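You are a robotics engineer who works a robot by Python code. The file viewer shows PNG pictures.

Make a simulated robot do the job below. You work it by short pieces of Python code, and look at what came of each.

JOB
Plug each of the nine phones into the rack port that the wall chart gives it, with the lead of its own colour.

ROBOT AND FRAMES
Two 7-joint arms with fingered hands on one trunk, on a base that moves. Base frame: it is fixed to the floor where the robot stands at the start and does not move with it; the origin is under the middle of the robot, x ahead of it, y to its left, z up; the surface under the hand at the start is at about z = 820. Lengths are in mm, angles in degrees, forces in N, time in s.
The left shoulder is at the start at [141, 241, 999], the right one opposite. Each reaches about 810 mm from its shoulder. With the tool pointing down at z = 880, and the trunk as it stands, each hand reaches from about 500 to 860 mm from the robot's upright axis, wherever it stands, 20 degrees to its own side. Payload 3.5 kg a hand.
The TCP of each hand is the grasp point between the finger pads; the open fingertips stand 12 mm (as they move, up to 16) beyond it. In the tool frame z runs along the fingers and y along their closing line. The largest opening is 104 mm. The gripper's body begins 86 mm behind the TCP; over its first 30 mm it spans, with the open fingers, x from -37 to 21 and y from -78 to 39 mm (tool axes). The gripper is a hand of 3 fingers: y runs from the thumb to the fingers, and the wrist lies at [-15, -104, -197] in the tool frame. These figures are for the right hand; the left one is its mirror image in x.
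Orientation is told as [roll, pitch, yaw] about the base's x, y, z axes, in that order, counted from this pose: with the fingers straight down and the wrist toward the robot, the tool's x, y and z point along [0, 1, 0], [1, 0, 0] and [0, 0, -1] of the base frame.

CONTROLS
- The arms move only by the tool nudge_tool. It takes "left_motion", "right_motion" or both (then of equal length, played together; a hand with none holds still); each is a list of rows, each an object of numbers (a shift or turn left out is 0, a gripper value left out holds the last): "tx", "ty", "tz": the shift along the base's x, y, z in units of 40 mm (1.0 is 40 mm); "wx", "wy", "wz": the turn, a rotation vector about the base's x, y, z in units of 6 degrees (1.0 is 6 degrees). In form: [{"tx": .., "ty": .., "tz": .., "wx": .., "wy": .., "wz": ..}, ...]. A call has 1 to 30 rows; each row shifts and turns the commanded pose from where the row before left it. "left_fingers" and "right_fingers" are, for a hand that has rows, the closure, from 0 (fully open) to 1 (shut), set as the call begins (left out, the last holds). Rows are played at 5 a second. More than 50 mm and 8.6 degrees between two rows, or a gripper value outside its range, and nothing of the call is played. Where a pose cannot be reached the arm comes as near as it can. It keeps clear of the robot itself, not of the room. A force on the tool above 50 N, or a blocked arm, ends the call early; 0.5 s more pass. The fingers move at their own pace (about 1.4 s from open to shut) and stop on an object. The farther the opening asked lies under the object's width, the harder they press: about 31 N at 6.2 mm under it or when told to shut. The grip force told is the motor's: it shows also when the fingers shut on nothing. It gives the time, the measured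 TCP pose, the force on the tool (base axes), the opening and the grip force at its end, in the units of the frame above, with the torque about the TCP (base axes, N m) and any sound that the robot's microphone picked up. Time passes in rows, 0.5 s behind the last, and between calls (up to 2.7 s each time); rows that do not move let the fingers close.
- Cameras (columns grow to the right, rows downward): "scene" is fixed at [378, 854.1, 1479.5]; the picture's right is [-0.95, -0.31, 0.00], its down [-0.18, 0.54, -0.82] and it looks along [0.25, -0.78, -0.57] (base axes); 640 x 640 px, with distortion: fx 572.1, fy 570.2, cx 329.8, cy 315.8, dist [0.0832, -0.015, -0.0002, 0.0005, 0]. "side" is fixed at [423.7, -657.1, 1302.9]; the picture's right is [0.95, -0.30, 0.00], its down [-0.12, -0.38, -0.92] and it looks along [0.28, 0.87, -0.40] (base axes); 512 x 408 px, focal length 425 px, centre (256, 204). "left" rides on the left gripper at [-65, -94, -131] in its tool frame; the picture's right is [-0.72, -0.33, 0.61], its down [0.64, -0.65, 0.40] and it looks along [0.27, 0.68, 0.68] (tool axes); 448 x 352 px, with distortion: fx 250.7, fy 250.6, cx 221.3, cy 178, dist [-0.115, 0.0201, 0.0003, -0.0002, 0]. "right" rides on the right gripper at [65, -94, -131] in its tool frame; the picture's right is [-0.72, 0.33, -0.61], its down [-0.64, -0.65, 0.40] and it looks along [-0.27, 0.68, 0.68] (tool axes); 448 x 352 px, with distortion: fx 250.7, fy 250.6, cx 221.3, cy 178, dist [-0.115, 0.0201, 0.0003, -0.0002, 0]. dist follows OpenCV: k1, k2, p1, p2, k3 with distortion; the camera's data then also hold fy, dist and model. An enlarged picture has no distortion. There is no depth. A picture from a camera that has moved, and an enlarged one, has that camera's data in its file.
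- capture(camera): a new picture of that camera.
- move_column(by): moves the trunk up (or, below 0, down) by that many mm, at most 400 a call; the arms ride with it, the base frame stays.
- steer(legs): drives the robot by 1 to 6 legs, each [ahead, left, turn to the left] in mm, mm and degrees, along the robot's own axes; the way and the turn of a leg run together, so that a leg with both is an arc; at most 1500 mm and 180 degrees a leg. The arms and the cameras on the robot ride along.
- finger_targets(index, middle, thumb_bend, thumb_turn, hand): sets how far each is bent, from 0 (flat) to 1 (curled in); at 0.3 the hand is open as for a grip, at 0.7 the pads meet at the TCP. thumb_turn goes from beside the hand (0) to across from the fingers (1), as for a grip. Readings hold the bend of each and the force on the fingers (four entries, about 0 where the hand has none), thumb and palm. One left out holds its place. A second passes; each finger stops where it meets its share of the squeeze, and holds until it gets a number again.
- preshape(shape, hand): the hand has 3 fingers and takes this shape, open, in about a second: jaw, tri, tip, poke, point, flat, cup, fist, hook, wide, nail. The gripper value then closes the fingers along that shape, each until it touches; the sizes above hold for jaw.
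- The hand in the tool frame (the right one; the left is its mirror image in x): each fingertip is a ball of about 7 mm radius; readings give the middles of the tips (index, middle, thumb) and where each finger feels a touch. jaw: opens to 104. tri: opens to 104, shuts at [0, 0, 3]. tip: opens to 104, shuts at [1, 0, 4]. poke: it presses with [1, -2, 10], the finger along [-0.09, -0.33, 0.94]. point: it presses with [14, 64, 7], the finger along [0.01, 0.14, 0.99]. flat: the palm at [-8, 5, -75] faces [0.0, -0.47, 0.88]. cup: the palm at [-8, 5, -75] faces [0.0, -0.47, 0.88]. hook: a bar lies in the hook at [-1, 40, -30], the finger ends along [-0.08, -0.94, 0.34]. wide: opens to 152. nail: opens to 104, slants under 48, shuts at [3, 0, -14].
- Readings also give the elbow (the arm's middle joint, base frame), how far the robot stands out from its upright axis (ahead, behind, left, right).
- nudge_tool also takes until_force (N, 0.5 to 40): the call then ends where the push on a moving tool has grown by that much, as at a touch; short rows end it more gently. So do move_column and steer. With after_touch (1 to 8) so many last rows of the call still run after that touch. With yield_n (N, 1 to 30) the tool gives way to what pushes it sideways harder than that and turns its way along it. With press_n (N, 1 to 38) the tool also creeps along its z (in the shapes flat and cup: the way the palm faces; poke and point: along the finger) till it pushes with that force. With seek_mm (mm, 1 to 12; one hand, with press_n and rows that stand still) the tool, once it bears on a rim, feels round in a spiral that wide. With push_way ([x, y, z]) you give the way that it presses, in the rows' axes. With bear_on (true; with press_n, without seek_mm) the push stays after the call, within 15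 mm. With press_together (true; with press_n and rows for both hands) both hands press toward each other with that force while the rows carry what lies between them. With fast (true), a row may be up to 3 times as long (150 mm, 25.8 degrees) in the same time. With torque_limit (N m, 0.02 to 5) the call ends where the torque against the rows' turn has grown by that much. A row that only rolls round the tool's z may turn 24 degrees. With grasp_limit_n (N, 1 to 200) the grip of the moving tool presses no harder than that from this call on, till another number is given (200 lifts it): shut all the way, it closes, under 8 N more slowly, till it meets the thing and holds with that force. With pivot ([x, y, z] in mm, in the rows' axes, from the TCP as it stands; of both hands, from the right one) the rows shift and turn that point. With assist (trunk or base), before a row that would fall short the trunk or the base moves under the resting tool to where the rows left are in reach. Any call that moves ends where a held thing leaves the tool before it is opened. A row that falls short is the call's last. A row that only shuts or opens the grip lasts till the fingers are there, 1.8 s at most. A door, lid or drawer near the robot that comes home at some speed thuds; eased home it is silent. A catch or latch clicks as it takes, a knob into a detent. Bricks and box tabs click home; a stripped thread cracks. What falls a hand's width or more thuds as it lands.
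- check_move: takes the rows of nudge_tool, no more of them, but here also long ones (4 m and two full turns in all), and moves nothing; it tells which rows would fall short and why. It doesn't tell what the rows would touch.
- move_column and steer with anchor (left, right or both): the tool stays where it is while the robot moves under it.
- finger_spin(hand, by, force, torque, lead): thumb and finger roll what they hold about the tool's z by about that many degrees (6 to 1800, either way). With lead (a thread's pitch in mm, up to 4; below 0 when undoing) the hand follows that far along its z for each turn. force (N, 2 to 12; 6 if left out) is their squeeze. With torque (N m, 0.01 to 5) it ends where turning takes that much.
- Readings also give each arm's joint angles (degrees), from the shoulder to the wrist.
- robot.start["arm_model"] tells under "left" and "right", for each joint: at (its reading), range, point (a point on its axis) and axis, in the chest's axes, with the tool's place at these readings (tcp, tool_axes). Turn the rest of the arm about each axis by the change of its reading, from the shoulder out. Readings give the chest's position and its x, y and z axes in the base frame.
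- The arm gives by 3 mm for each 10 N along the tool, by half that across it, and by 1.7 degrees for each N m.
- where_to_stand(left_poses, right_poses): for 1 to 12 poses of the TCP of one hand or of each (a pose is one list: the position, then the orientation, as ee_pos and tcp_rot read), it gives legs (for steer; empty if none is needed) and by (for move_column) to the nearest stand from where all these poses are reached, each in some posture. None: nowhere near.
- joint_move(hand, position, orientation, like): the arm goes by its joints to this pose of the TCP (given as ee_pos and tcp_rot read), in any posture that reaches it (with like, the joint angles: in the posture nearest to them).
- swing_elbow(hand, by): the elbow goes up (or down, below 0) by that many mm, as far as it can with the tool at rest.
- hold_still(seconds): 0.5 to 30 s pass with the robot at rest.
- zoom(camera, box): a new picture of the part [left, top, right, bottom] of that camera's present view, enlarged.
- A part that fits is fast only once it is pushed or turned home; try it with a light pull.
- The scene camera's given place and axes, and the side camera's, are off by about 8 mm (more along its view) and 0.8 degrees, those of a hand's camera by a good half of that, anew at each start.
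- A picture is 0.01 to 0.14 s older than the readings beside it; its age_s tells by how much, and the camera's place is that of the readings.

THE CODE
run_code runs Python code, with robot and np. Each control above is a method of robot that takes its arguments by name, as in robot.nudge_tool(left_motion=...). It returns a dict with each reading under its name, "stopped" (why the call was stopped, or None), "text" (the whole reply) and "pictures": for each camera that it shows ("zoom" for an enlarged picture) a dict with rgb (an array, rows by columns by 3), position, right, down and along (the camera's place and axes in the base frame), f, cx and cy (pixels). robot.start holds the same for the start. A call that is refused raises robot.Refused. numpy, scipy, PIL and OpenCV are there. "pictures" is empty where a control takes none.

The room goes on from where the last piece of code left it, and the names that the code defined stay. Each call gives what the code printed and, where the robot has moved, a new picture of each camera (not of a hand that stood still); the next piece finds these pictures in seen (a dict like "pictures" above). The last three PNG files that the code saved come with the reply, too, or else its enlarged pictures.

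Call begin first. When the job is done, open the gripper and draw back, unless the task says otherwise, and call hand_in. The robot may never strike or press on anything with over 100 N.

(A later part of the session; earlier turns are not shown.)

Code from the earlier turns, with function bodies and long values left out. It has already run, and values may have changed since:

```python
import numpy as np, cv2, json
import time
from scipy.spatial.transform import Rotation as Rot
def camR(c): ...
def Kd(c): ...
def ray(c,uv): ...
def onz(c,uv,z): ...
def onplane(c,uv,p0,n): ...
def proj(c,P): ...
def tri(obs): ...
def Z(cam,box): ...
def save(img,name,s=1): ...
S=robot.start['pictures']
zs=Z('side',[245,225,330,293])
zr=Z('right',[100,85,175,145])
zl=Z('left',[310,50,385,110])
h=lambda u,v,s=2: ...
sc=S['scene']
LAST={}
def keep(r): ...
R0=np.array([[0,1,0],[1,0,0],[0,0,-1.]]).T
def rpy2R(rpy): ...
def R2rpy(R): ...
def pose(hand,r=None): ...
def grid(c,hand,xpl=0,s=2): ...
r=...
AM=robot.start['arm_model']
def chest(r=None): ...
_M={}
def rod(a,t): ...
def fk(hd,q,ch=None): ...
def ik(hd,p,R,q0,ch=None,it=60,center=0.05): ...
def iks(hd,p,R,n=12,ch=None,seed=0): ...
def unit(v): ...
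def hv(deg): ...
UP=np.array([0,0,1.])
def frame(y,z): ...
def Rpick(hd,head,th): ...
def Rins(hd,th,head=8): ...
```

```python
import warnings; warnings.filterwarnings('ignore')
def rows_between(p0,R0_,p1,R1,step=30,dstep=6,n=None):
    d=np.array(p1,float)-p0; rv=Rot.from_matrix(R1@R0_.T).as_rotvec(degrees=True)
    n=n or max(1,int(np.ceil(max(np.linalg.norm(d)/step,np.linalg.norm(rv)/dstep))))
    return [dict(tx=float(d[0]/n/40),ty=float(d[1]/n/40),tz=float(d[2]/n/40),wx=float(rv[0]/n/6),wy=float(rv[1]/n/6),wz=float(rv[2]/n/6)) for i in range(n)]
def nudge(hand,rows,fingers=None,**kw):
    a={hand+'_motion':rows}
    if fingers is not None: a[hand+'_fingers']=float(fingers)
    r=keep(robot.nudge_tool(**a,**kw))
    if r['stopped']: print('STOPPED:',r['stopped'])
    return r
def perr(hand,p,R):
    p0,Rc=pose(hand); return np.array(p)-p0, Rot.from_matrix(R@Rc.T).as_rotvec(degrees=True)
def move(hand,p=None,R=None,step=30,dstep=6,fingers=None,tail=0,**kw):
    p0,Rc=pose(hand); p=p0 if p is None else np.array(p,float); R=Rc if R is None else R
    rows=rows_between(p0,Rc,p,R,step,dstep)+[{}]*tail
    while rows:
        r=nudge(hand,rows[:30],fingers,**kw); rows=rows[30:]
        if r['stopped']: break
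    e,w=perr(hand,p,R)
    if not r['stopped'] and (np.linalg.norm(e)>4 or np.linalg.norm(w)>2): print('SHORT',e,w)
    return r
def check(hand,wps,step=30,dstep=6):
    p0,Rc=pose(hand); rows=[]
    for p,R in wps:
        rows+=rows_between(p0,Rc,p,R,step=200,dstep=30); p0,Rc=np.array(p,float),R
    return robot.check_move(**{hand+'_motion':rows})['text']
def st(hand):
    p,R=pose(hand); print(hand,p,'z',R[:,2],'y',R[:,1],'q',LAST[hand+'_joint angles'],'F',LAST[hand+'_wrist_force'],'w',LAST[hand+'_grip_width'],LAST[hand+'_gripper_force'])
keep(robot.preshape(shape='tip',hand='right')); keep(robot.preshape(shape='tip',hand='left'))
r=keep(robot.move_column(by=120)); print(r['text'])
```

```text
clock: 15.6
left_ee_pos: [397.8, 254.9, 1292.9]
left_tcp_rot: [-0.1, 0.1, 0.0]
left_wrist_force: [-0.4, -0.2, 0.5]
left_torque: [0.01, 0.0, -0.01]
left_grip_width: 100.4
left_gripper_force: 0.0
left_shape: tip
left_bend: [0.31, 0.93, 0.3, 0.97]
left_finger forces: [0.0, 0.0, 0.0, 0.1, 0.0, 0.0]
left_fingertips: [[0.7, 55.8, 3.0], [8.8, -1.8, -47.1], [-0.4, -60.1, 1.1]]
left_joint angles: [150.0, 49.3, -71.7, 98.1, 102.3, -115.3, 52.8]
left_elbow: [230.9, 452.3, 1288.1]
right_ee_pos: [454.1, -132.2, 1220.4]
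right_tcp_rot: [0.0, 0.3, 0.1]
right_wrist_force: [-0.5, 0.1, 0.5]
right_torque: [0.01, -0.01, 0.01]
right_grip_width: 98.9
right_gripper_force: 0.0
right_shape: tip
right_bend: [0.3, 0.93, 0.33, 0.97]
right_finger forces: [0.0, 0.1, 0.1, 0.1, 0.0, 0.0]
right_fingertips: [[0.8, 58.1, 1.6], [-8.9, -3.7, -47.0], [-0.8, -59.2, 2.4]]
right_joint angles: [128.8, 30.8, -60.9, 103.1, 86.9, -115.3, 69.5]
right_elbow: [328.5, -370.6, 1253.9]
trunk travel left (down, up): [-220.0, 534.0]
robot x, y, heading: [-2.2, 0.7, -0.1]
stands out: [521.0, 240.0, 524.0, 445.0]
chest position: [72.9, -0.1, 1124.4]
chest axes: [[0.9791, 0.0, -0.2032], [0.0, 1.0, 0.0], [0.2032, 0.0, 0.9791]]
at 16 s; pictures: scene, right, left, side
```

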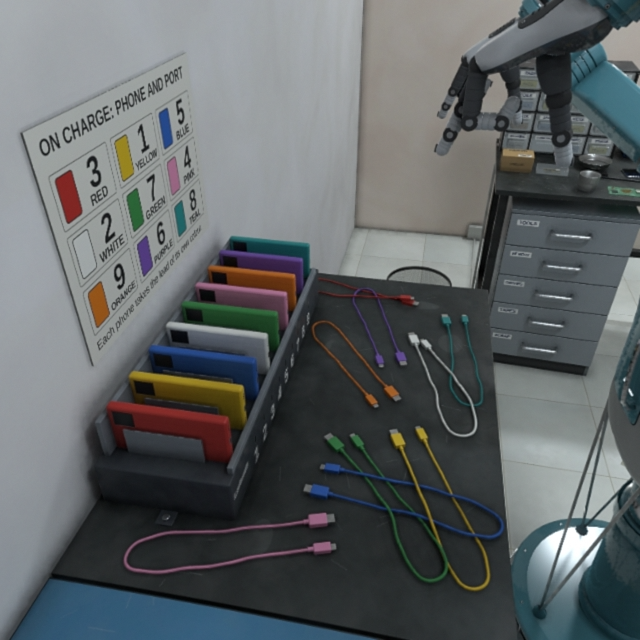

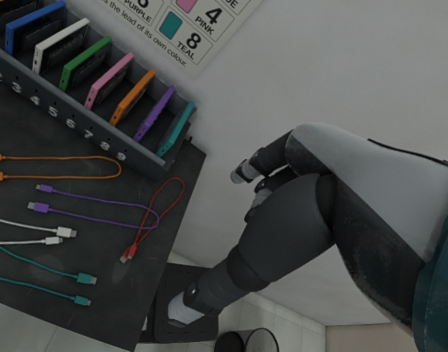

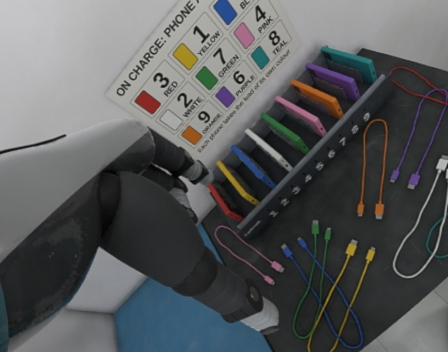

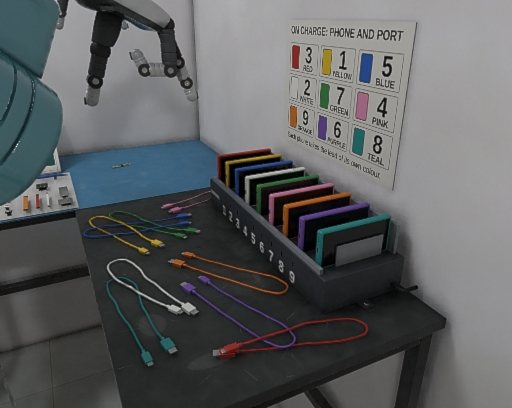

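```python
def projf(c,P):
    Q=(np.asarray(P,float)-np.array(c['position']))@camR(c).T
    x=Q[...,0]/Q[...,2];y=Q[...,1]/Q[...,2]
    if 'dist' in c:
        k1,k2,p1,p2,k3=c['dist'];r2=x*x+y*y;s=1+k1*r2+k2*r2*r2+k3*r2**3
        x,y=x*s+2*p1*x*y+p2*(r2+2*x*x),y*s+p1*(r2+2*y*y)+2*p2*x*y
    return np.stack([c['f']*x+c['cx'],c.get('fy',c['f'])*y+c['cy']],-1)
def rectify(c,o,ex,ey,w,h_,s):
    u=(np.arange(int(w*s))-(int(w*s)-1)/2)/s; v=(np.arange(int(h_*s))-(int(h_*s)-1)/2)/s
    P=np.array(o,float)+u[None,:,None]*np.array(ex)+v[:,None,None]*np.array(ey)
    uv=projf(c,P).astype(np.float32)
    return cv2.remap(c['rgb'],uv[...,0],uv[...,1],cv2.INTER_CUBIC)
p=[470,230,1020]; R=Rpick('left',-30,70)
print(check('left',[(p,R)]))
r=move('left',p,R); st('left')
cl=r['pictures']['left']
A_=hv(8);L_=hv(98)
save(rectify(cl,np.array([703,-18,900])+L_*174,-L_,-UP,520,200,2),'a.png')
pp,RR=pose('left'); print(RR.T@(cl['position']-pp), camR(cl)@RR)
```

```text
every row is in reach
left fingertips at the last pose, as now bent (base frame): [[500.0, 278.0, 1018.0], [448.0, 240.0, 1062.0], [441.0, 178.0, 1019.0]]
left [ 468.9  230.9 1021.4] z [ 0.29 -0.17 -0.94] y [0.5  0.87 0.  ] q [126.3, 49.8, -98.1, 135.1, 72.2, -106.4, 146.0] F [0.9, 0.1, -0.3] w 100.4 0.1
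Traceback (most recent call last):
  File "code8", line 17, in <module>
    cl=r['pictures']['left']
       ~~~~~~~~~~~~~^^^^^^^^
KeyError: 'left'
at 18 s; pictures: scene, left, side
```

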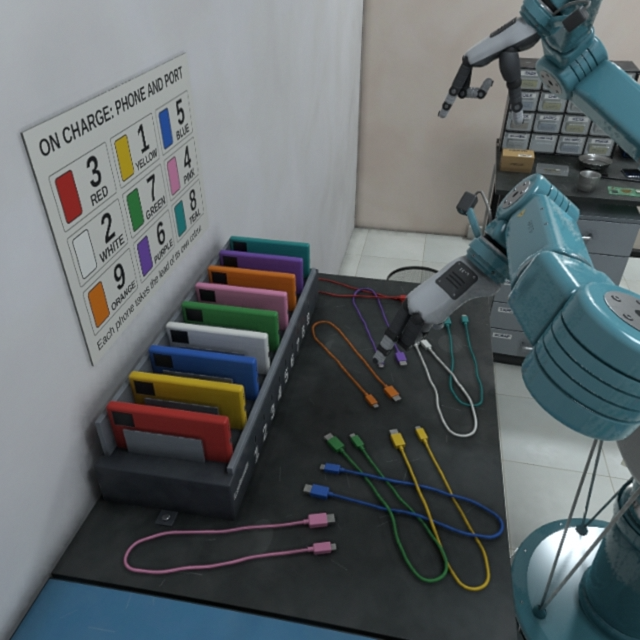

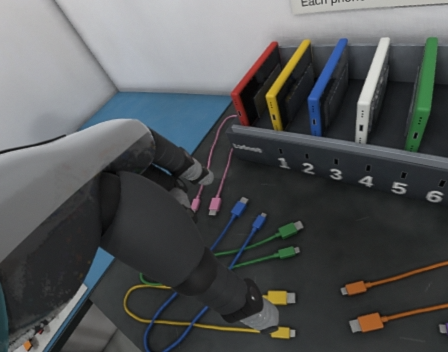

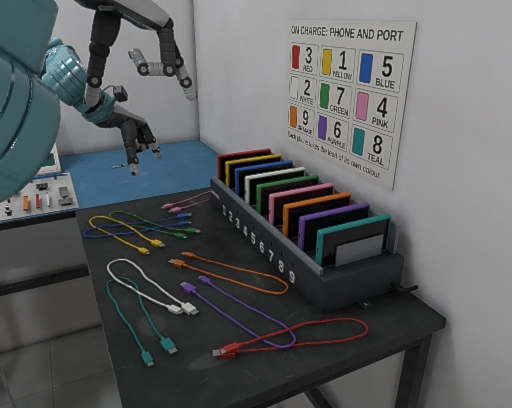

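```python
def cap(cam): 
    r=robot.capture(camera=cam); return r['pictures'][cam]
r=robot.capture(camera='left'); print(r.keys()); cl=r['pictures']['left']
A_=hv(8);L_=hv(98)
z=Z('left',[225,60,448,235])
save(rectify(z,np.array([703,-18,900])+L_*300,-L_,-UP,330,160,3),'a.png')
pp,RR=pose('left'); print(RR.T@(cl['position']-pp)); print((camR(cl)@RR).round(4).tolist())
c0=S['left']; p0,R0_=pose('left',robot.start); print(R0_.T@(c0['position']-p0)); print((camR(c0)@R0_).round(4).tolist())
t=time.time(); z=Z('left',[270,140,345,199]); print(time.time()-t); save(z,'b.png',2)
```

```text
dict_keys(['stopped', 'text', 'taken', 'pictures'])
[ -66.74  -94.38 -129.55]
[[-0.7184, -0.3246, 0.6152], [0.6412, -0.6519, 0.4048], [0.2696, 0.6853, 0.6765]]
[ -64.   -92.4 -131.1]
[[-0.7188, -0.3268, 0.6136], [0.6411, -0.6528, 0.4034], [0.2688, 0.6834, 0.6788]]
0.532717227935791
at 18 s; pictures: a.png, b.png
```

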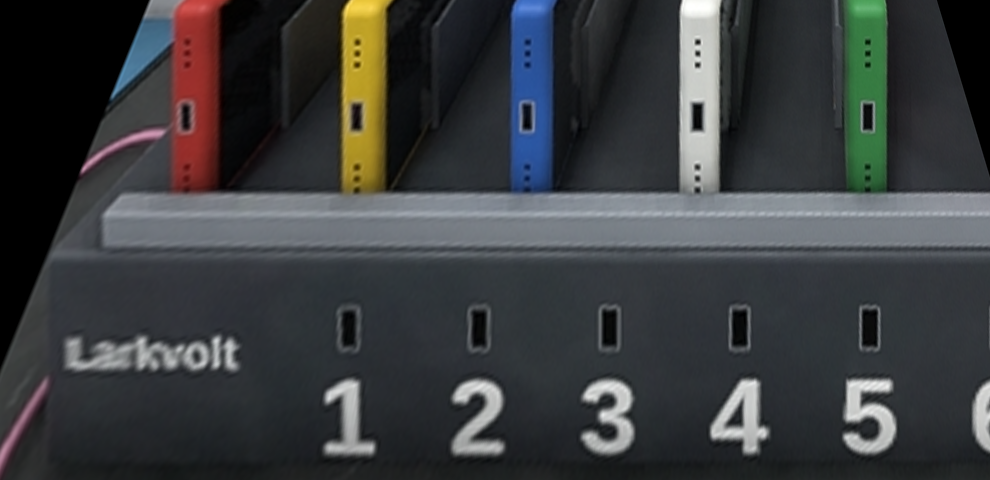

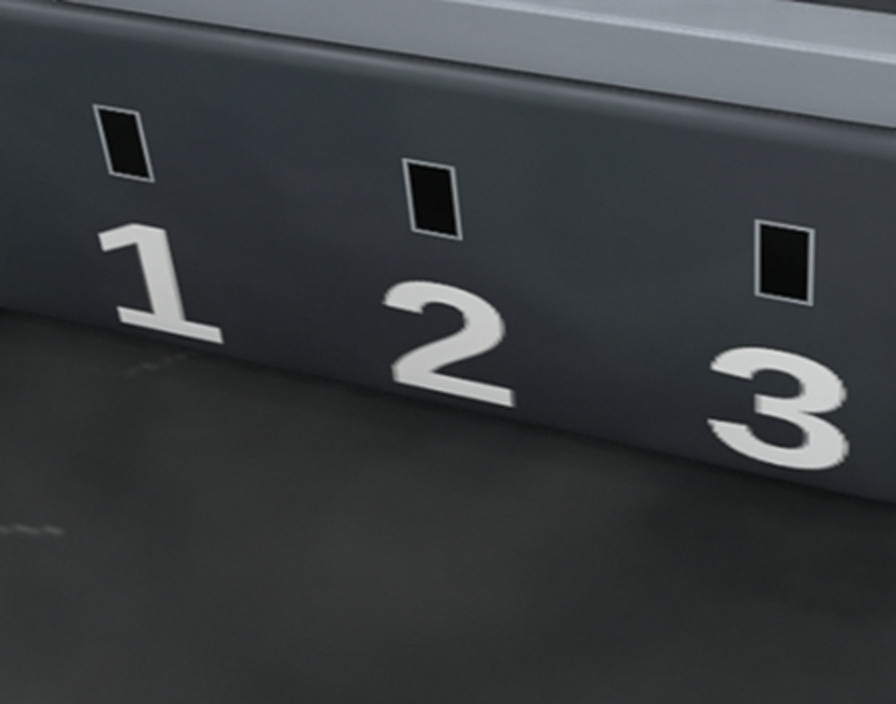

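```python
from scipy.ndimage import gaussian_filter1d, gaussian_filter
PHN=['red','yellow','blue','white','green','pink','orange','purple','teal']
FE={}
for i in range(1,10): FE[str(i)]=np.array([703,-18,871.])+L_*43.6*(9-i)
for i,n in enumerate(PHN): FE[n]=np.array([703,-18,931.])+A_*10+L_*(406-58*i)
CORR={k:(np.zeros(3),np.eye(3)) for k in('left','right','scene','side')}
def fix(c,cam):
    t,dR=CORR[cam]; Rc=camR(c); d=dict(c)
    d['position']=np.array(c['position'])+Rc.T@t; M=dR@Rc
    d['right'],d['down'],d['along']=M; return d
def pk(y,i):
    if i<=0 or i>=len(y)-1: return float(i)
    d=y[i-1]-2*y[i]+y[i+1]; return i+(0.5*(y[i-1]-y[i+1])/d if d!=0 else 0)
def findport(c,P,big,win=10,s=10):
    w,h_=(5.9,13.8) if big else (3.9,9.6)
    W,H=w+2*win+4,h_+2*win+4
    im=rectify(c,P,-L_,-UP,W,H,s); g=gaussian_filter(im.min(2).astype(np.float32),1.0); g=np.sqrt(g+4)
    gx=cv2.Sobel(g,cv2.CV_32F,1,0,ksize=3)/8; gy=cv2.Sobel(g,cv2.CV_32F,0,1,ksize=3)/8
    ex=cv2.blur(gx,(5,int(h_*s*0.7))); ey=cv2.blur(gy,(int(w*s*0.6),5))
    dx=int(w*s/2);dy=int(h_*s/2)
    sc=np.minimum(np.minimum(-np.roll(ex,dx,1),np.roll(ex,-dx,1)),2*np.minimum(-np.roll(ey,dy,0),np.roll(ey,-dy,0)))
    m=np.zeros_like(sc); m[dy+15:-dy-15,dx+15:-dx-15]=1; sc=sc*m
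    y,x=np.unravel_index(np.argmax(sc),sc.shape)
    if sc[y,x]<=0: return None,0,im,(0,0)
    px=gx[y-int(dy*.6):y+int(dy*.6)].mean(0); py=gy[:,x-int(dx*.5):x+int(dx*.5)].mean(1)
    def e(p,c0,sg): 
        a=max(c0-9,0); seg=sg*p[a:c0+10]; return a+pk(seg,int(np.argmax(seg)))
    x0,x1,y0,y1=e(px,x-dx,-1),e(px,x+dx,1),e(py,y-dy,-1),e(py,y+dy,1)
    u=((x0+x1)/2-(im.shape[1]-1)/2)/s; v=((y0+y1)/2-(im.shape[0]-1)/2)/s
    im=im.copy(); cv2.rectangle(im,(int(round(x0)),int(round(y0))),(int(round(x1)),int(round(y1))),(255,0,0),1)
    return P-L_*u-UP*v,float(sc[y,x]),im,((x1-x0)/s,(y1-y0)/s)
CAMSZ=dict(left=(448,352),right=(448,352),scene=(640,640),side=(512,408))
def zoomat(cam,c,P,mag=6):
    W,H=CAMSZ[cam]; u,v=projf(c,P); w,h_=W/mag,H/mag
    Q=(np.asarray(P,float)-c['position'])@camR(c).T
    if Q[2]<=0 or not(5<u<W-5 and 5<v<H-5): return None
    l=np.clip(u-w/2,0,W-w); t=np.clip(v-h_/2,0,H-h_)
    return Z(cam,[l,t,l+w,t+h_])
def tile(ims,n=6):
    H=max(i.shape[0] for i in ims);W=max(i.shape[1] for i in ims); n=min(n,len(ims))
    out=np.zeros((H*((len(ims)+n-1)//n),W*n,3),np.uint8)
    for k,i in enumerate(ims): out[(k//n)*H:(k//n)*H+i.shape[0],(k%n)*W:(k%n)*W+i.shape[1]]=i
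    return out
OBS=[];VIEWS=[]
def survey(cam,names=None,win=8,verbose=False):
    c=cap(cam); cf=fix(c,cam); vi=len(VIEWS)
    VIEWS.append(dict(cam=cam,pos=np.array(c['position']),R=camR(c),tcp=pose(cam) if cam in('left','right') else None,q=LAST.get(cam+'_joint angles'),ch=chest()))
    ims=[];zs=[];n=0
    for nm in names or FE:
        P=FE[nm]; z=None
        if np.dot(unit(P-cf['position']),A_)<0.2: continue
        for zz in zs:
            u,v=projf(fix(zz,cam),P); m=zz['f']/np.linalg.norm(P-cf['position'])*(win+8)
            if m<u<zz['rgb'].shape[1]-m and m<v<zz['rgb'].shape[0]-m: z=zz
        if z is None:
            z=zoomat(cam,cf,P,6 if np.linalg.norm(P-cf['position'])>200 else 4)
            if z is None: continue
            zs.append(z)
        zf=fix(z,cam); Q,sc,im,sz=findport(zf,P,nm.isdigit(),win)
        ok=Q is not None and sc>0.15 and abs(sz[0]-(5.9 if nm.isdigit() else 3.9))<0.8 and abs(sz[1]-(13.8 if nm.isdigit() else 9.6))<1.1
        if verbose: print(nm,ok,None if Q is None else Q-P,round(sc,2),np.round(sz,2))
        im=cv2.resize(im,None,fx=.5,fy=.5,interpolation=cv2.INTER_AREA); cv2.putText(im,nm+('' if ok else ' X'),(3,14),0,.5,(255,255,0),1); ims.append(im)
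        if ok:
            d=camR(zf)@(Q-zf['position']); OBS.append((vi,nm,d/np.linalg.norm(d))); n+=1
    print('view',vi,cam,n,'of',len(ims))
    return tile(ims,9) if ims else np.zeros((10,10,3),np.uint8)
save(survey('left',verbose=True),'a.png')
save(survey('side',verbose=True,win=12),'b.png')
```

```text
1 False [ 0.03 -0.24 -0.88] 0.15 [ 5.29 12.71]
2 True [ 0.01 -0.1  -0.86] 0.45 [ 5.32 12.82]
3 True [-0.01  0.06 -0.62] 0.25 [ 5.35 12.8 ]
4 True [-0.04  0.27 -0.67] 0.28 [ 5.39 12.76]
5 False [-0.06  0.46 -0.61] 0.09 [ 5.41 12.88]
6 False [-0.1   0.72  0.15] 0.07 [ 5.42 14.34]
red True [-0.79  5.61  0.35] 0.61 [3.14 9.06]
yellow True [-0.61  4.34  0.36] 0.64 [3.23 9.21]
blue True [-0.43  3.08  0.5 ] 0.82 [3.26 9.14]
white True [-0.28  1.97  0.37] 0.74 [3.26 9.16]
green True [-0.12  0.83  0.51] 0.7 [3.3 9.2]
view 0 left 8 of 11
1 False [-1.32  9.39 -3.62] 0.05 [ 4.44 14.62]
2 False [-1.17  8.33 -2.37] 0.15 [ 4.42 12.52]
3 False [-1.06  7.53 -2.14] 0.06 [ 4.37 12.53]
4 False [-0.98  6.96 -1.95] 0.03 [ 4.05 12.48]
5 False [-0.89  6.34 -1.61] 0.17 [ 4.63 12.63]
6 False [-0.79  5.61 -0.47] 0.13 [ 5.04 14.44]
7 False [-0.68  4.81 -0.25] 0.12 [ 4.76 14.39]
8 False [-0.65  4.63 -0.95] 0.22 [ 5.02 12.73]
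9 False [-0.58  4.16  0.14] 0.14 [ 5.16 14.46]
red False [ 0.09 -0.67 -2.77] 0.02 [4.1  9.41]
yellow False [ 0.36 -2.56  4.55] 0.02 [4.08 8.4 ]
blue False [-1.54 10.99 -0.81] 0.23 [2.2  9.03]
white False [-1.28  9.09 -0.61] 0.46 [2.94 9.08]
green False [-0.9   6.44 -0.45] 0.33 [2.   9.06]
pink False [-0.58  4.13 -0.17] 0.37 [2.39 8.92]
orange False [-0.29  2.05  0.08] 0.48 [3.08 8.9 ]
purple True [-0.02  0.12  0.28] 0.54 [3.1  8.95]
teal True [ 0.25 -1.78  0.61] 0.63 [3.17 9.03]
view 1 side 2 of 18
at 18 s; pictures: a.png, b.png
```

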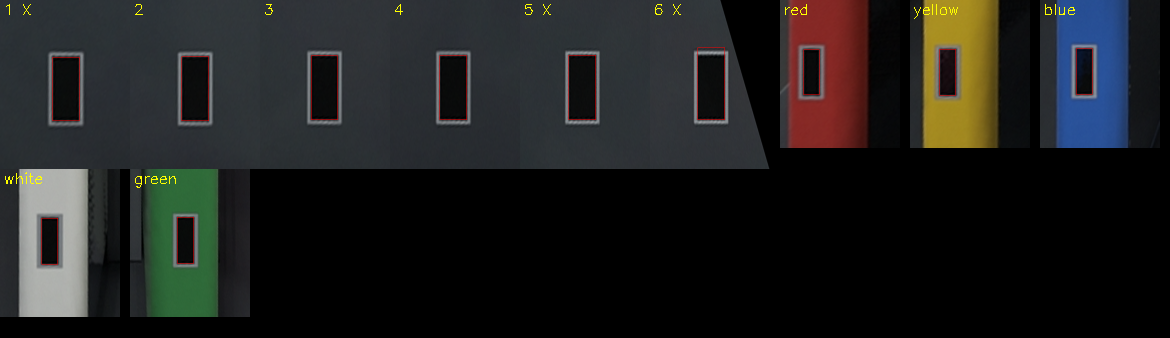

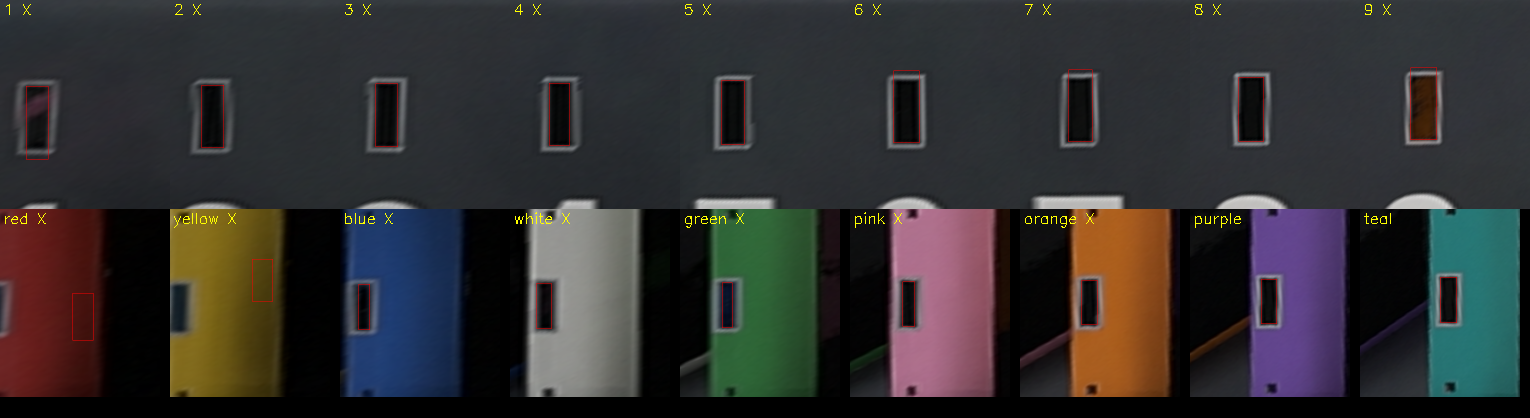

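```python
import inspect
PSZ={True:(5.35,12.8),False:(3.25,9.15)}
def findport(c,P,big,win=10,s=10):
    w,h_=PSZ[big]
    W,H=w+2*win+4,h_+2*win+4
    im=rectify(c,P,-L_,-UP,W,H,s); g=gaussian_filter(im.min(2).astype(np.float32),1.0); g=np.sqrt(g+4)
    gx=cv2.Sobel(g,cv2.CV_32F,1,0,ksize=3)/8; gy=cv2.Sobel(g,cv2.CV_32F,0,1,ksize=3)/8
    ex=cv2.blur(gx,(5,int(h_*s*0.7))); ey=cv2.blur(gy,(int(w*s*0.6),5))
    dx=int(w*s/2);dy=int(h_*s/2)
    sc=np.minimum(np.minimum(-np.roll(ex,dx,1),np.roll(ex,-dx,1)),1.5*np.minimum(-np.roll(ey,dy,0),np.roll(ey,-dy,0)))
    m=np.zeros_like(sc); m[dy+15:-dy-15,dx+15:-dx-15]=1; sc=sc*m
    y,x=np.unravel_index(np.argmax(sc),sc.shape)
    if sc[y,x]<=0: return None,0,im,(0,0)
    px=gx[y-int(dy*.6):y+int(dy*.6)].mean(0); py=gy[:,x-int(dx*.5):x+int(dx*.5)].mean(1)
    def e(p,c0,sg): 
        a=max(c0-7,0); seg=sg*p[a:c0+8]; return a+pk(seg,int(np.argmax(seg)))
    x0,x1,y0,y1=e(px,x-dx,-1),e(px,x+dx,1),e(py,y-dy,-1),e(py,y+dy,1)
    u=((x0+x1)/2-(im.shape[1]-1)/2)/s; v=((y0+y1)/2-(im.shape[0]-1)/2)/s
    im=im.copy(); cv2.rectangle(im,(int(round(x0)),int(round(y0))),(int(round(x1)),int(round(y1))),(255,0,0),2)
    return P-L_*u-UP*v,float(sc[y,x]),im,((x1-x0)/s,(y1-y0)/s)
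def survey(cam,names=None,win=8,verbose=False):
    c=cap(cam); cf=fix(c,cam); vi=len(VIEWS)
    VIEWS.append(dict(cam=cam,pos=np.array(c['position']),R=camR(c),tcp=pose(cam) if cam in('left','right') else None,q=LAST.get(cam+'_joint angles'),ch=chest()))
    ims=[];zs=[];n=0
    for nm in names or FE:
        P=FE[nm]; z=None
        if np.dot(unit(P-cf['position']),A_)<0.2: continue
        for zz in zs:
            u,v=projf(fix(zz,cam),P); m=zz['f']/np.linalg.norm(P-cf['position'])*(win+8)
            if m<u<zz['rgb'].shape[1]-m and m<v<zz['rgb'].shape[0]-m: z=zz
        if z is None:
            z=zoomat(cam,cf,P,6 if np.linalg.norm(P-cf['position'])>200 else 4)
            if z is None: continue
            zs.append(z)
        zf=fix(z,cam); Q,sc,im,sz=findport(zf,P,nm.isdigit(),win); w,h_=PSZ[nm.isdigit()]
        ok=Q is not None and sc>0.2 and abs(sz[0]-w)<0.8 and abs(sz[1]-h_)<0.7
        if verbose: print(nm,ok,None if Q is None else Q-P,round(sc,2),np.round(sz,2))
        im=cv2.resize(im,None,fx=.3,fy=.3,interpolation=cv2.INTER_AREA); cv2.putText(im,nm+('' if ok else ' X'),(3,10),0,.35,(255,255,0),1); ims.append(im)
        if ok:
            d=camR(zf)@(Q-zf['position']); OBS.append((vi,nm,d/np.linalg.norm(d))); n+=1
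    print('view',vi,cam,n,'of',len(ims))
    return tile(ims,18) if ims else np.zeros((10,10,3),np.uint8)
for i,n in enumerate(PHN): FE[n]=np.array([703,-18,931.])+A_*10+L_*(411.5-59.2*i)
OBS=[];VIEWS=[]
t1=survey('left'); t2=survey('side',win=12)
for nm,p,R in [('ins9',[690,-18,870],Rins('left',45)),('ins1',[641,331,870],Rins('left',45)),('teal',[710,-78,931],Rins('left',45)),('red',[641,390,931],Rins('left',45)),('pickyel',[470,240,827],Rpick('left',-80,45)),('pickgr',[557,277,827],Rpick('left',-60,45)),('pickblue',[550,367,827],Rpick('left',0,45)),('pickteal',[411,-113,827],Rpick('left',-90,45)),('pickor',[502,140,827],Rpick('left',110,90)),('pickpink',[537,411,827],Rpick('left',188,90)),('here',[470,230,1150],Rpick('left',-30,50))]:
    print(nm)
    for o in iks('left',np.array(p,float),R,n=16): 
        if o[0][0]>20 and o[0][2]<0: print('   ',o[0].round(0),round(o[1]),o[2].round(0),o[3].round(0))
save(tile([t1,t2],1),'a.png')
```

```text
view 0 left 11 of 11
view 1 side 12 of 18
ins9
    [  95.   18. -110.   80.   36.  -28. -115.] 37 [ 384.  307. 1081.] [523.  89. 974.]
    [  69.   18.  -70.   80. -144.   44.   28.] 20 [348. 307. 974.] [523.  89. 974.]
    [ 42. -17.  -9.  80.  11. -65. 155.] 6 [264. 149. 889.] [523.  89. 974.]
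ins1
    [  34.   48.  -15.   89. -102.   54.  -35.] 55 [197. 459. 942.] [474. 438. 974.]
    [  92.   68. -105.   89.  -53.   18.  -48.] 42 [ 229.  508. 1090.] [474. 438. 974.]
    [ 81.  68. -90.  89. 117. -22. 138.] 34 [ 222.  509. 1073.] [474. 438. 974.]
teal
    [ 101.    8. -107.   71.   53.  -30. -125.] 31 [ 395.  253. 1112.] [ 543.   29. 1035.]
    [  88.    9.  -85.   71. -134.   42.   38.] 30 [ 386.  260. 1051.] [ 543.   29. 1035.]
    [ 54. -22. -12.  71.   7. -66. 164.] 1 [300. 122. 935.] [ 543.   29. 1035.]
red
    [ 41.  57. -15.  84. -90.  59. -39.] 56 [199. 489. 987.] [ 474.  497. 1035.]
    [ 90.  74. -91.  84. -53.  33. -51.] 56 [ 203.  521. 1099.] [ 474.  497. 1035.]
    [ 77.  73. -74.  84. 120. -37. 133.] 39 [ 199.  520. 1081.] [ 474.  497. 1035.]
pickyel
    [ 60.  81. -82. 123.  22. -16. 109.] 21 [ 149.  534. 1077.] [341. 370. 956.]
    [ 118.   76. -146.  123.  161.   16.  -23.] 1 [ 184.  528. 1124.] [341. 370. 956.]
pickgr
    [ 21.  58. -24. 115.  31. -42.  90.] 29 [145. 488. 957.] [392. 355. 956.]
    [ 58.  72. -73. 115.  16. -33. 124.] 29 [ 183.  518. 1047.] [392. 355. 956.]
    [  26.   62.  -32.  115. -152.   39.  -83.] 12 [153. 500. 979.] [391. 355. 956.]
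pickblue
    [ 37.  50. -44. 117.  -3. -98. 147.] 17 [200. 458. 941.] [400. 263. 956.]
    [ 107.   52. -133.  117.   26.  -89. -168.] 4 [ 297.  463. 1123.] [400. 263. 956.]
    [  92.   57. -113.  117. -160.   93.    2.] 4 [ 273.  479. 1080.] [400. 263. 956.]
pickteal
    [ 21.   3. -49. 120.   1. -69.  69.] 24 [158. 236. 827.] [307.  37. 956.]
    [ 55.  20. -82. 120.   4. -67. 113.] 24 [298. 314. 912.] [307.  37. 956.]
    [ 120.  -10. -143.  120.    4.  -60. -160.] 4 [ 378.  168. 1193.] [307.  37. 956.]
pickor
    [  97.   20. -103.   61.  -54.   94.   58.] 21 [ 383.  318. 1094.] [ 605.  162. 1024.]
    [  90.   21.  -89.   61.  114. -101. -118.] 14 [ 378.  320. 1065.] [ 605.  162. 1024.]
pickpink
    [ 88.  59. -88.  59. -53.  76.  89.] 39 [ 265.  485. 1082.] [ 537.  516. 1024.]
    [ 71.  57. -56.  59. -71.  85.  94.] 30 [ 261.  478. 1042.] [ 537.  516. 1024.]
    [ 69.  56. -51.  59. 106. -87. -86.] 28 [ 261.  476. 1035.] [ 537.  517. 1024.]
here
    [ 137.   57.  -86.  137.   75. -105.  146.] 7 [ 243.  477. 1234.] [ 298.  209. 1291.]
    [ 143.   57.  -92.  137. -103.  102.  -34.] 7 [ 234.  477. 1245.] [ 298.  209. 1291.]
at 18 s; pictures: a.png
```

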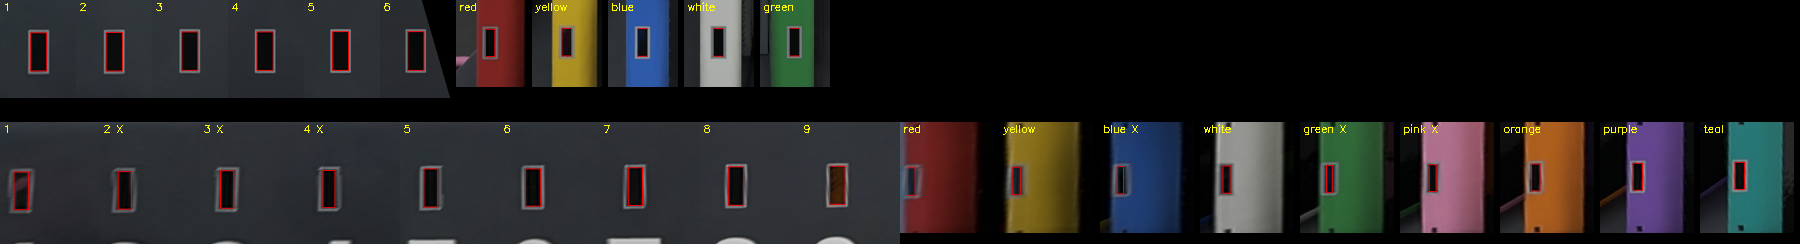

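```python
for th in (45,60,90):
  print('theta',th, list(range(-210,31,30)))
  for p in ([480,0,827],[500,150,827],[500,300,827],[540,420,827]):
    row=[]
    for hd_ in range(-210,31,30):
        best=None
        for q0 in ([80,50,-80,100,-120,50,-30],[100,50,-100,100,-60,80,40],[50,50,-50,100,-140,40,-80]):
            q,err,P,mg=ik('left',np.array(p,float),Rpick('left',hd_,th),q0,it=40)
            if err[0]<2 and err[1]<1 and q[5]>0 and q[4]<30 and P[3][2]>930 and (best is None or mg>best[0]): best=(mg,q)
        row.append('      --      ' if best is None else '%3d(%4d,%4d)'%(best[0],best[1][4],best[1][6]))
    print(p,' '.join(row))
```

```text
theta 45 [-210, -180, -150, -120, -90, -60, -30, 0, 30]
[480, 0, 827]       --        21( -38, 126)  28( -20, 143)  26( -94,-145)   4(-159, -80)       --        16(-135,  27)   4(-109,  37)       --      
[500, 150, 827]       --         8( -41, 113)  35( -29, 136)  24( -15, 143)  26(-136, -96)       --         5(-158,  17)  13(-120,  41)  10( -95,  48)
[500, 300, 827]       --             --        25( -31, 123)  31( -25, 140)   6( -78,-165)  18(-145, -98)       --        12(-149,  23)  11(-112,  44)
[540, 420, 827]       --             --             --             --             --        44(-114,-105)       --         0(-164,  -3)  13(-133,  22)
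theta 60 [-210, -180, -150, -120, -90, -60, -30, 0, 30]
[480, 0, 827]       --        35( -42, 130)  21( -23, 144)  36(-118,-125)   8(-155, -67)  16(-147, -15)  19(-123,   9)   8(-101,  22)   0( -88,  29)
[500, 150, 827]   8( -49,  92)  33( -43, 119)  30( -40, 141)   8( -90,-163)  21(-140, -96)   2(-161, -45)  18(-142,  -1)  18(-111,  23)  13( -89,  33)
[500, 300, 827]   0( -54,  74)  17( -44, 102)  43( -41, 126)  20( -44, 151)  32(-103,-138)  11(-152, -78)   4(-159, -30)  15(-134,   6)  13(-106,  27)
[540, 420, 827]       --             --             --        41( -34, 130)       --        35(-128,-100)   9(-154, -48)  17(-146, -19)  15(-122,   5)
theta 90 [-210, -180, -150, -120, -90, -60, -30, 0, 30]
[480, 0, 827]  41( -61, 108)  25( -69, 146)  26(-116,-145)  26(-137,-105)  31(-132, -69)  23(-116, -44)  14( -98, -27)   9( -85, -12)   5( -73,   3)
[500, 150, 827]  41( -58,  94)  46( -67, 125)       --        24(-132,-132)  20(-141, -90)  26(-129, -55)  21(-108, -30)  17( -90, -13)  13( -75,   1)
[500, 300, 827]  29( -55,  75)  49( -58, 102)  32( -73, 139)   9(-111,-162)  20(-138,-118)  20(-143, -83)  20(-125, -47)  16(-105, -24)  13( -87,  -7)
[540, 420, 827]   6( -59,  40)  30( -51,  78)  55( -56, 110)  15( -78, 156)  29(-119,-142)  28(-135,-100)  31(-131, -70)  20(-116, -47)  14( -99, -30)
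at 18 s; pictures: none, as the robot has not moved
```

```python
r=move('left',[500,300,1110],Rpick('left',-30,80)); st('left')
p=np.array([520,300,1110.]); R=Rpick('left',-30,70)
q,err,P,mg=ik('left',p,R,[110,50,-90,100,-110,90,-30]); print(q,err,mg)
r=keep(robot.joint_move(hand='left',position=p.tolist(),orientation=R2rpy(R).tolist(),like=q.tolist())); print(r['stopped']); st('left')
```

```text
left [ 501.3  298.9 1110. ] z [ 0.15 -0.09 -0.98] y [0.51 0.86 0.  ] q [142.5, 52.5, -103.3, 114.8, 82.3, -107.0, 116.1] F [0.3, 0.1, 0.0] w 100.4 0.1
[ 137.24   57.08  -98.1   117.86 -104.83  102.61  -60.1 ] (np.float64(0.008246686565928921), np.float64(0.0046094704557094615)) 12.388646405272596
None
left [ 519.4  299.2 1108.6] z [ 0.29 -0.17 -0.94] y [0.5  0.87 0.  ] q [143.1, 56.2, -105.3, 117.9, -102.7, 99.4, -59.2] F [-0.3, 0.2, 0.7] w 100.4 0.0
at 25 s; pictures: scene, left, side
```

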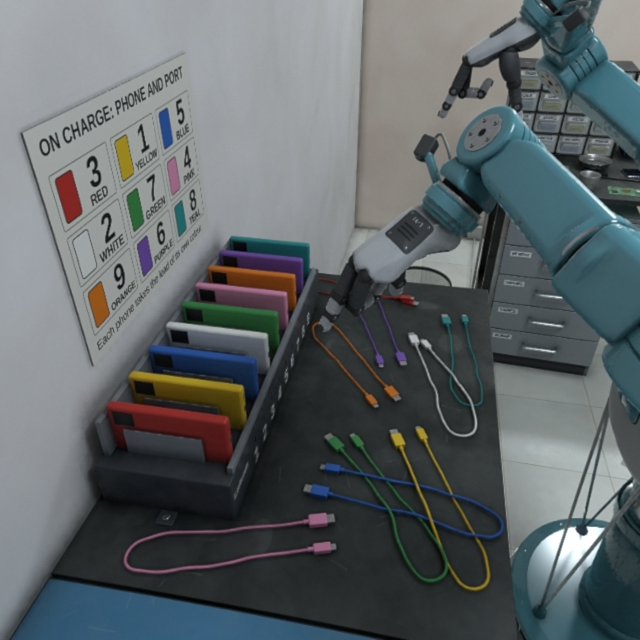

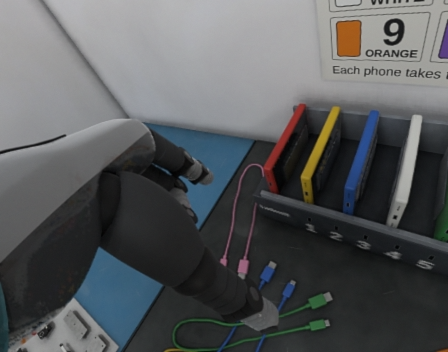

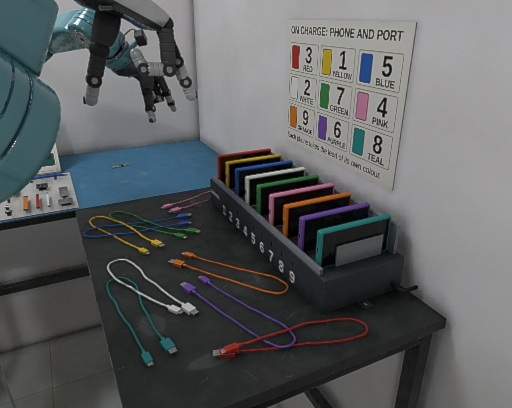

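```python
r=move('right',[450,-330,1200],rpy2R([0,0,0]),fingers=0.8); st('right')
ts=[survey('left')]
for p,R in [([540,170,990],Rpick('left',-30,70)),([580,30,940],Rpick('left',-25,62)),([560,330,940],Rpick('left',-70,62)),([560,330,980],Rins('left',45))]:
    txt=check('left',[(p,R)]); print(txt.split('\n')[0])
    if 'every row is in reach' not in txt: print(txt); break
    r=move('left',p,R,fingers=0.8); st('left')
    if r['stopped']: break
    ts.append(survey('left'))
save(tile(ts,1),'a.png')
```

```text
right [ 450.1 -330.7 1201. ] z [-0.  0. -1.] y [ 1.  0. -0.] q [135.1, 65.7, -72.4, 107.2, 93.1, -104.2, 41.8] F [1.4, 0.8, 0.9] w 22.5 0.6
view 2 left 9 of 9
every row is in reach
left [539.4 170.4 991.2] z [ 0.3  -0.17 -0.94] y [0.5  0.87 0.  ] q [126.2, 33.3, -107.9, 117.6, -110.4, 96.4, -31.9] F [-0.4, 0.1, 0.5] w 26.1 8.9
view 3 left 13 of 13
every row is in reach
left [580.   30.4 939.4] z [ 0.42 -0.2  -0.88] y [ 0.43  0.9  -0.  ] q [116.0, 5.6, -109.1, 94.7, -115.5, 95.1, -16.5] F [0.2, 0.0, 0.8] w 19.9 0.1
view 4 left 16 of 17
every row is in reach
left [560.8 329.2 941.5] z [ 0.16 -0.45 -0.88] y [ 0.94  0.35 -0.  ] q [127.6, 76.3, -122.4, 113.0, -111.8, 40.9, -102.6] F [0.0, 0.4, 0.0] w 19.9 0.0
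view 5 left 10 of 11
every row is in reach
left [559.6 329.6 977.9] z [ 0.8 -0.6 -0. ] y [-0.01  0.   -1.  ] q [118.1, 86.6, -114.4, 114.5, -77.8, 30.9, -18.1] F [-0.5, -0.1, -1.2] w 19.9 0.1
view 6 left 5 of 18
at 37 s; pictures: scene, right, left, side, a.png
```

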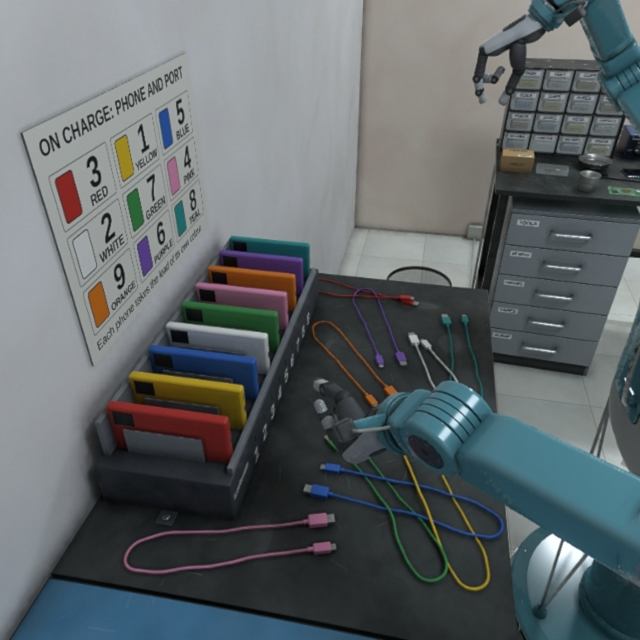

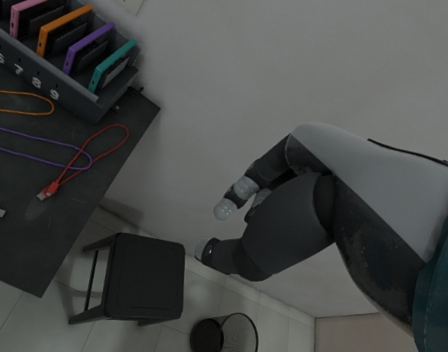

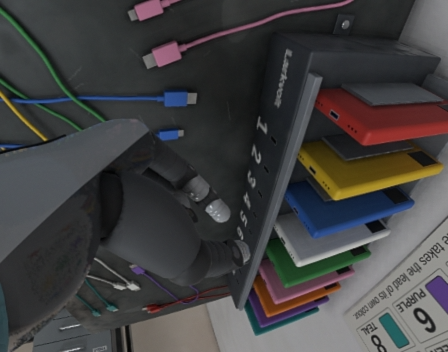

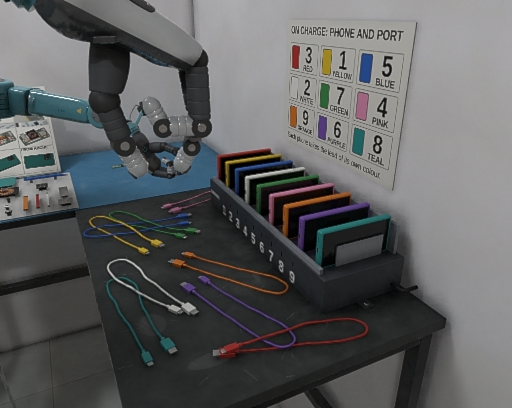

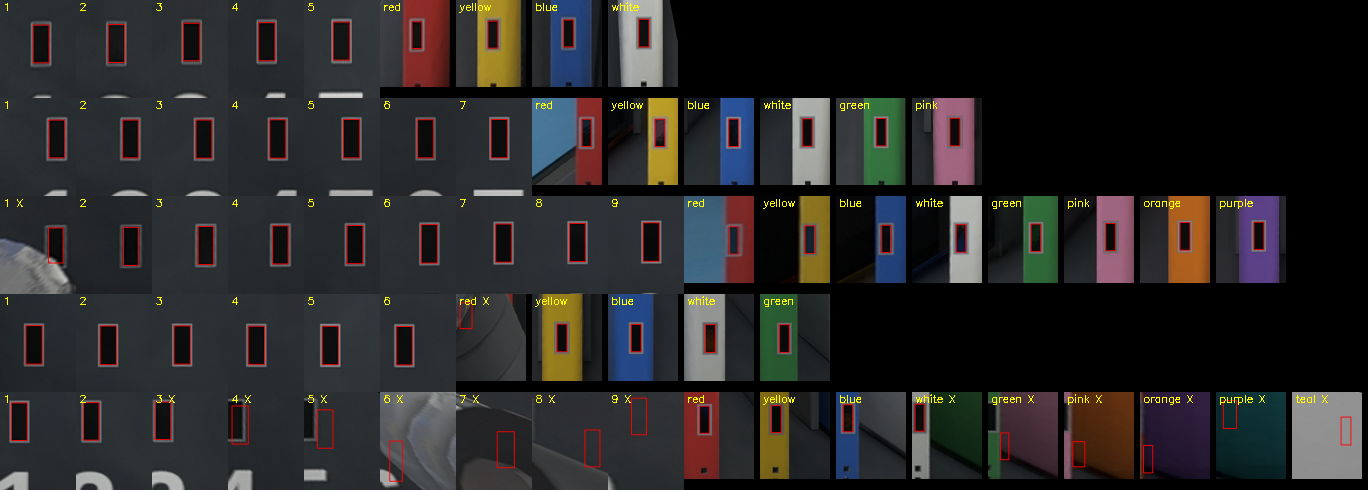

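```python
from scipy.optimize import least_squares
NOM={'left':(np.array([-65,-94,-131.]),camR(dict(right=[-0.72,-0.33,0.61],down=[0.64,-0.65,0.40],along=[0.27,0.68,0.68]))),
     'right':(np.array([65,-94,-131.]),camR(dict(right=[-0.72,0.33,-0.61],down=[-0.64,-0.65,0.40],along=[-0.27,0.68,0.68])))}
def basepose(v,mode):
    if v['tcp'] is None or mode=='cam': return v['pos'],v['R']
    p,R=v['tcp']
    if mode=='fk': p,R=fk(v['cam'],v['q'],v['ch'])[:2]
    t,M=NOM[v['cam']]; return p+R@t, M@R.T
def bundle(mode='cam',sp=0.02,sr=0.002,cams=('left','right','side','scene'),show=True):
    names=list(FE); nv=len(VIEWS); B=[basepose(v,mode) for v in VIEWS]
    ob=[o for o in OBS if VIEWS[o[0]]['cam'] in cams]
    vi=np.array([o[0] for o in ob]); fi=np.array([names.index(o[1]) for o in ob]); D=np.array([o[2] for o in ob])
    ci=np.array([cams.index(v['cam']) if v['cam'] in cams else 0 for v in VIEWS]); F0=np.array([FE[n] for n in names])
    Bp=np.array([b[0] for b in B]); BR=np.array([b[1] for b in B]); nc=len(cams)
    def un(x): return x[:6*nc].reshape(nc,6),x[6*nc:6*nc+54].reshape(18,3),x[6*nc+54:].reshape(nv,6)
    def res(x,full=True):
        C,F,V=un(x); dR=Rot.from_rotvec(C[:,3:],degrees=True).as_matrix()
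        pos=Bp+np.einsum('vji,vj->vi',BR,C[ci,:3])+V[:,:3]*sp
        M=dR[ci]@BR@Rot.from_rotvec(V[:,3:]*sr,degrees=True).as_matrix().transpose(0,2,1)
        Q=np.einsum('oij,oj->oi',M[vi],(F0+F)[fi]-pos[vi]); e=Q-D*np.sum(Q*D,1)[:,None]
        if not full: return e
        return np.r_[(e/0.12).ravel(),(C/np.array([6,6,6,.6,.6,.6])).ravel(),F.ravel()/30,V.ravel()]
    s=least_squares(res,np.zeros(6*nc+54+6*nv),loss='soft_l1',f_scale=2.0)
    C,F,V=un(s.x); e=np.linalg.norm(res(s.x,False),axis=1)
    if show:
        print(mode,'rms',np.sqrt((e**2).mean()).round(3),'per view',[round(float(np.sqrt((e[vi==k]**2).mean())),2) for k in range(nv) if (vi==k).any()])
        for k,c in enumerate(cams): print('  ',c,C[k])
    return dict(zip(cams,C)),dict(zip(names,F0+F)),V*np.array([sp]*3+[sr]*3)
for mode in('cam','tcp','fk'):
    C,F,V=bundle(mode,cams=('left','side')); print(F['1'],F['9'],F['red'],F['purple'])
for v in VIEWS:
    if v['tcp'] is not None:
        p,R=v['tcp']; print(R.T@(v['pos']-p), Rot.from_matrix(v['R']@R@NOM[v['cam']][1].T).as_rotvec(degrees=True), fk(v['cam'],v['q'],v['ch'])[0]-p)
```

```text
cam rms 0.267 per view [0.35, 0.1, 0.32, 0.31, 0.21, 0.28, 0.23]
   left [-1.44 -1.1   1.71 -0.26 -0.24  0.  ]
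   side [-2.36 -1.82 -7.77  0.23 -0.58 -0.02]
[659.88 329.67 867.69] [708.38 -17.13 867.89] [660.86 394.3  929.39] [718.76 -19.6  929.53]
tcp rms 0.336 per view [0.29, 0.06, 0.54, 0.34, 0.11, 0.57, 0.15]
   left [ 1.44  2.55 -0.08 -0.87  0.5   0.33]
   side [  0.64   8.91 -15.97  -0.38  -0.36   0.23]
[658.   330.26 868.7 ] [708.74 -18.77 865.72] [658.34 394.43 931.47] [718.94 -21.78 927.92]
fk rms 0.24 per view [0.32, 0.08, 0.27, 0.28, 0.15, 0.32, 0.15]
   left [ 0.39 -3.08 -1.48  0.09  0.39  0.02]
   side [  4.09  -3.08 -18.69   0.36  -0.25  -0.27]
[658.98 329.57 867.09] [709.4  -20.27 866.64] [660.23 394.8  929.17] [720.37 -22.71 928.92]
[ -66.74  -94.38 -129.55] [-0.21  0.32  0.09] [ 1.5  -2.51  0.22]
[ -66.5   -93.52 -131.94] [-0.07  0.32  0.15] [1.42 0.52 1.5 ]
[ -66.61  -93.88 -130.09] [-0.    0.09 -0.06] [ 0.86 -0.87 -0.44]
[ -65.21  -93.68 -130.03] [-0.23  0.33  0.27] [ 0.97 -1.48 -0.87]
[ -65.15  -92.73 -129.09] [-0.13  0.09 -0.04] [ 0.8  -1.06 -1.5 ]
[ -65.73  -94.53 -129.32] [-0.11  0.21  0.15] [ 1.24 -1.04 -0.44]
at 37 s; pictures: none, as the robot has not moved
```

```python
def adopt(C,F):
    for k,c in C.items(): CORR[k]=(c[:3].copy(),Rot.from_rotvec(c[3:],degrees=True).as_matrix())
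    FE.update(F)
C,F,V=bundle('cam',sp=0.7,sr=0.12,cams=('left','side')); adopt(C,F); print(V)
ts=[]
r=move('left',[540,250,930],Rins('left',25)); st('left'); i0=len(VIEWS)
ts.append(survey('left',win=6))
for d in ([10,0,0],[-10,0,0],[0,10,0],[0,-10,0]):
    nudge('left',[dict(tx=d[0]/40,ty=d[1]/40,tz=d[2]/40),{}]); st('left'); ts.append(survey('left',win=6))
C,F,V=bundle('cam',sp=0.7,sr=0.12,cams=('left','side')); adopt(C,F)
for k in range(i0,len(VIEWS)):
    v=VIEWS[k]; pos=v['pos']+v['R'].T@C['left'][:3]+V[k,:3]; M=CORR['left'][1]@v['R']@Rot.from_rotvec(V[k,3:],degrees=True).as_matrix().T
    Rt=M.T@NOM['left'][1]; print('given',v['pos'],'fit',pos,'tcp fit',pos-Rt@NOM['left'][0],'read',v['tcp'][0],Rot.from_matrix(Rt@Rins('left',25).T).as_rotvec(degrees=True))
save(tile(ts,1),'a.png')
```

```text
cam rms 0.037 per view [0.04, 0.04, 0.04, 0.04, 0.04, 0.03, 0.03]
   left [ 0.12 -0.55  0.79 -0.27  0.05  0.06]
   side [ 0.07  1.01 -9.83  0.07 -0.43  0.03]
[[ 0.42 -0.5   0.07 -0.1  -0.06 -0.02]
 [-0.03 -0.1   0.03 -0.   -0.01 -0.01]
 [ 0.1   0.24 -0.7  -0.03 -0.06 -0.02]
 [-0.45  0.4  -0.51  0.06  0.02  0.16]
 [ 0.41 -0.18  0.18  0.01  0.07 -0.09]
 [-0.44  0.3   1.37 -0.   -0.   -0.02]
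 [-0.08 -0.19 -0.13  0.03  0.02 -0.05]]
left [541.3 249.2 930.2] z [ 0.96 -0.29  0.  ] y [ 0.  0. -1.] q [107.3, 71.9, -117.7, 135.0, -159.7, 46.8, 77.8] F [0.8, -0.2, -0.5] w 19.9 0.2
view 7 left 15 of 16
left [551.7 248.  930.5] z [ 0.96 -0.29  0.  ] y [ 0.  0. -1.] q [107.3, 70.5, -117.1, 132.7, -158.3, 45.8, 77.1] F [0.0, -0.6, 0.6] w 19.9 0.1
view 8 left 16 of 17
left [542.7 249.6 931.4] z [ 0.96 -0.29  0.  ] y [ 0.  0. -1.] q [106.9, 71.9, -116.9, 134.9, -159.1, 46.9, 77.1] F [0.5, -0.1, -0.3] w 19.9 0.0
view 9 left 15 of 16
left [543.6 259.2 932.1] z [ 0.96 -0.29  0.  ] y [ 0.  0. -1.] q [107.2, 73.9, -117.0, 134.4, -158.2, 45.0, 75.1] F [-0.6, 0.5, 0.6] w 19.9 0.1
view 10 left 16 of 17
left [542.1 249.9 932.2] z [ 0.96 -0.29  0.  ] y [ 0.  0. -1.] q [106.4, 72.2, -116.3, 134.9, -158.9, 46.9, 76.7] F [0.1, 0.7, 0.2] w 19.9 0.1
view 11 left 16 of 17
cam rms 0.04 per view [0.04, 0.06, 0.05, 0.03, 0.03, 0.03, 0.03, 0.04, 0.04, 0.04, 0.04, 0.03]
   left [ 0.63 -0.74  0.99 -0.22  0.08  0.07]
   side [  0.62   0.91 -10.27   0.09  -0.41   0.03]
given [ 433.5  349.5 1023.2] fit [ 435.18  349.34 1022.51] tcp fit [541.59 249.87 927.64] read [541.3 249.2 930.2] [0.34 0.15 0.23]
given [ 445.3  348.8 1024.5] fit [ 446.45  348.96 1023.18] tcp fit [552.77 249.52 928.16] read [551.7 248.  930.5] [0.38 0.19 0.21]
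given [ 435.7  347.5 1024.8] fit [ 436.25  348.98 1023.93] tcp fit [542.56 249.52 928.91] read [542.7 249.6 931.4] [0.37 0.2  0.22]
given [ 434.9  357.9 1024.2] fit [ 436.49  358.8  1023.98] tcp fit [542.68 259.29 928.89] read [543.6 259.2 932.1] [0.38 0.23 0.18]
given [ 436.1  349.4 1025.8] fit [ 436.08  349.44 1024.25] tcp fit [542.29 250.05 929.05] read [542.1 249.9 932.2] [0.39 0.28 0.23]
at 42 s; pictures: scene, left, side, a.png
```

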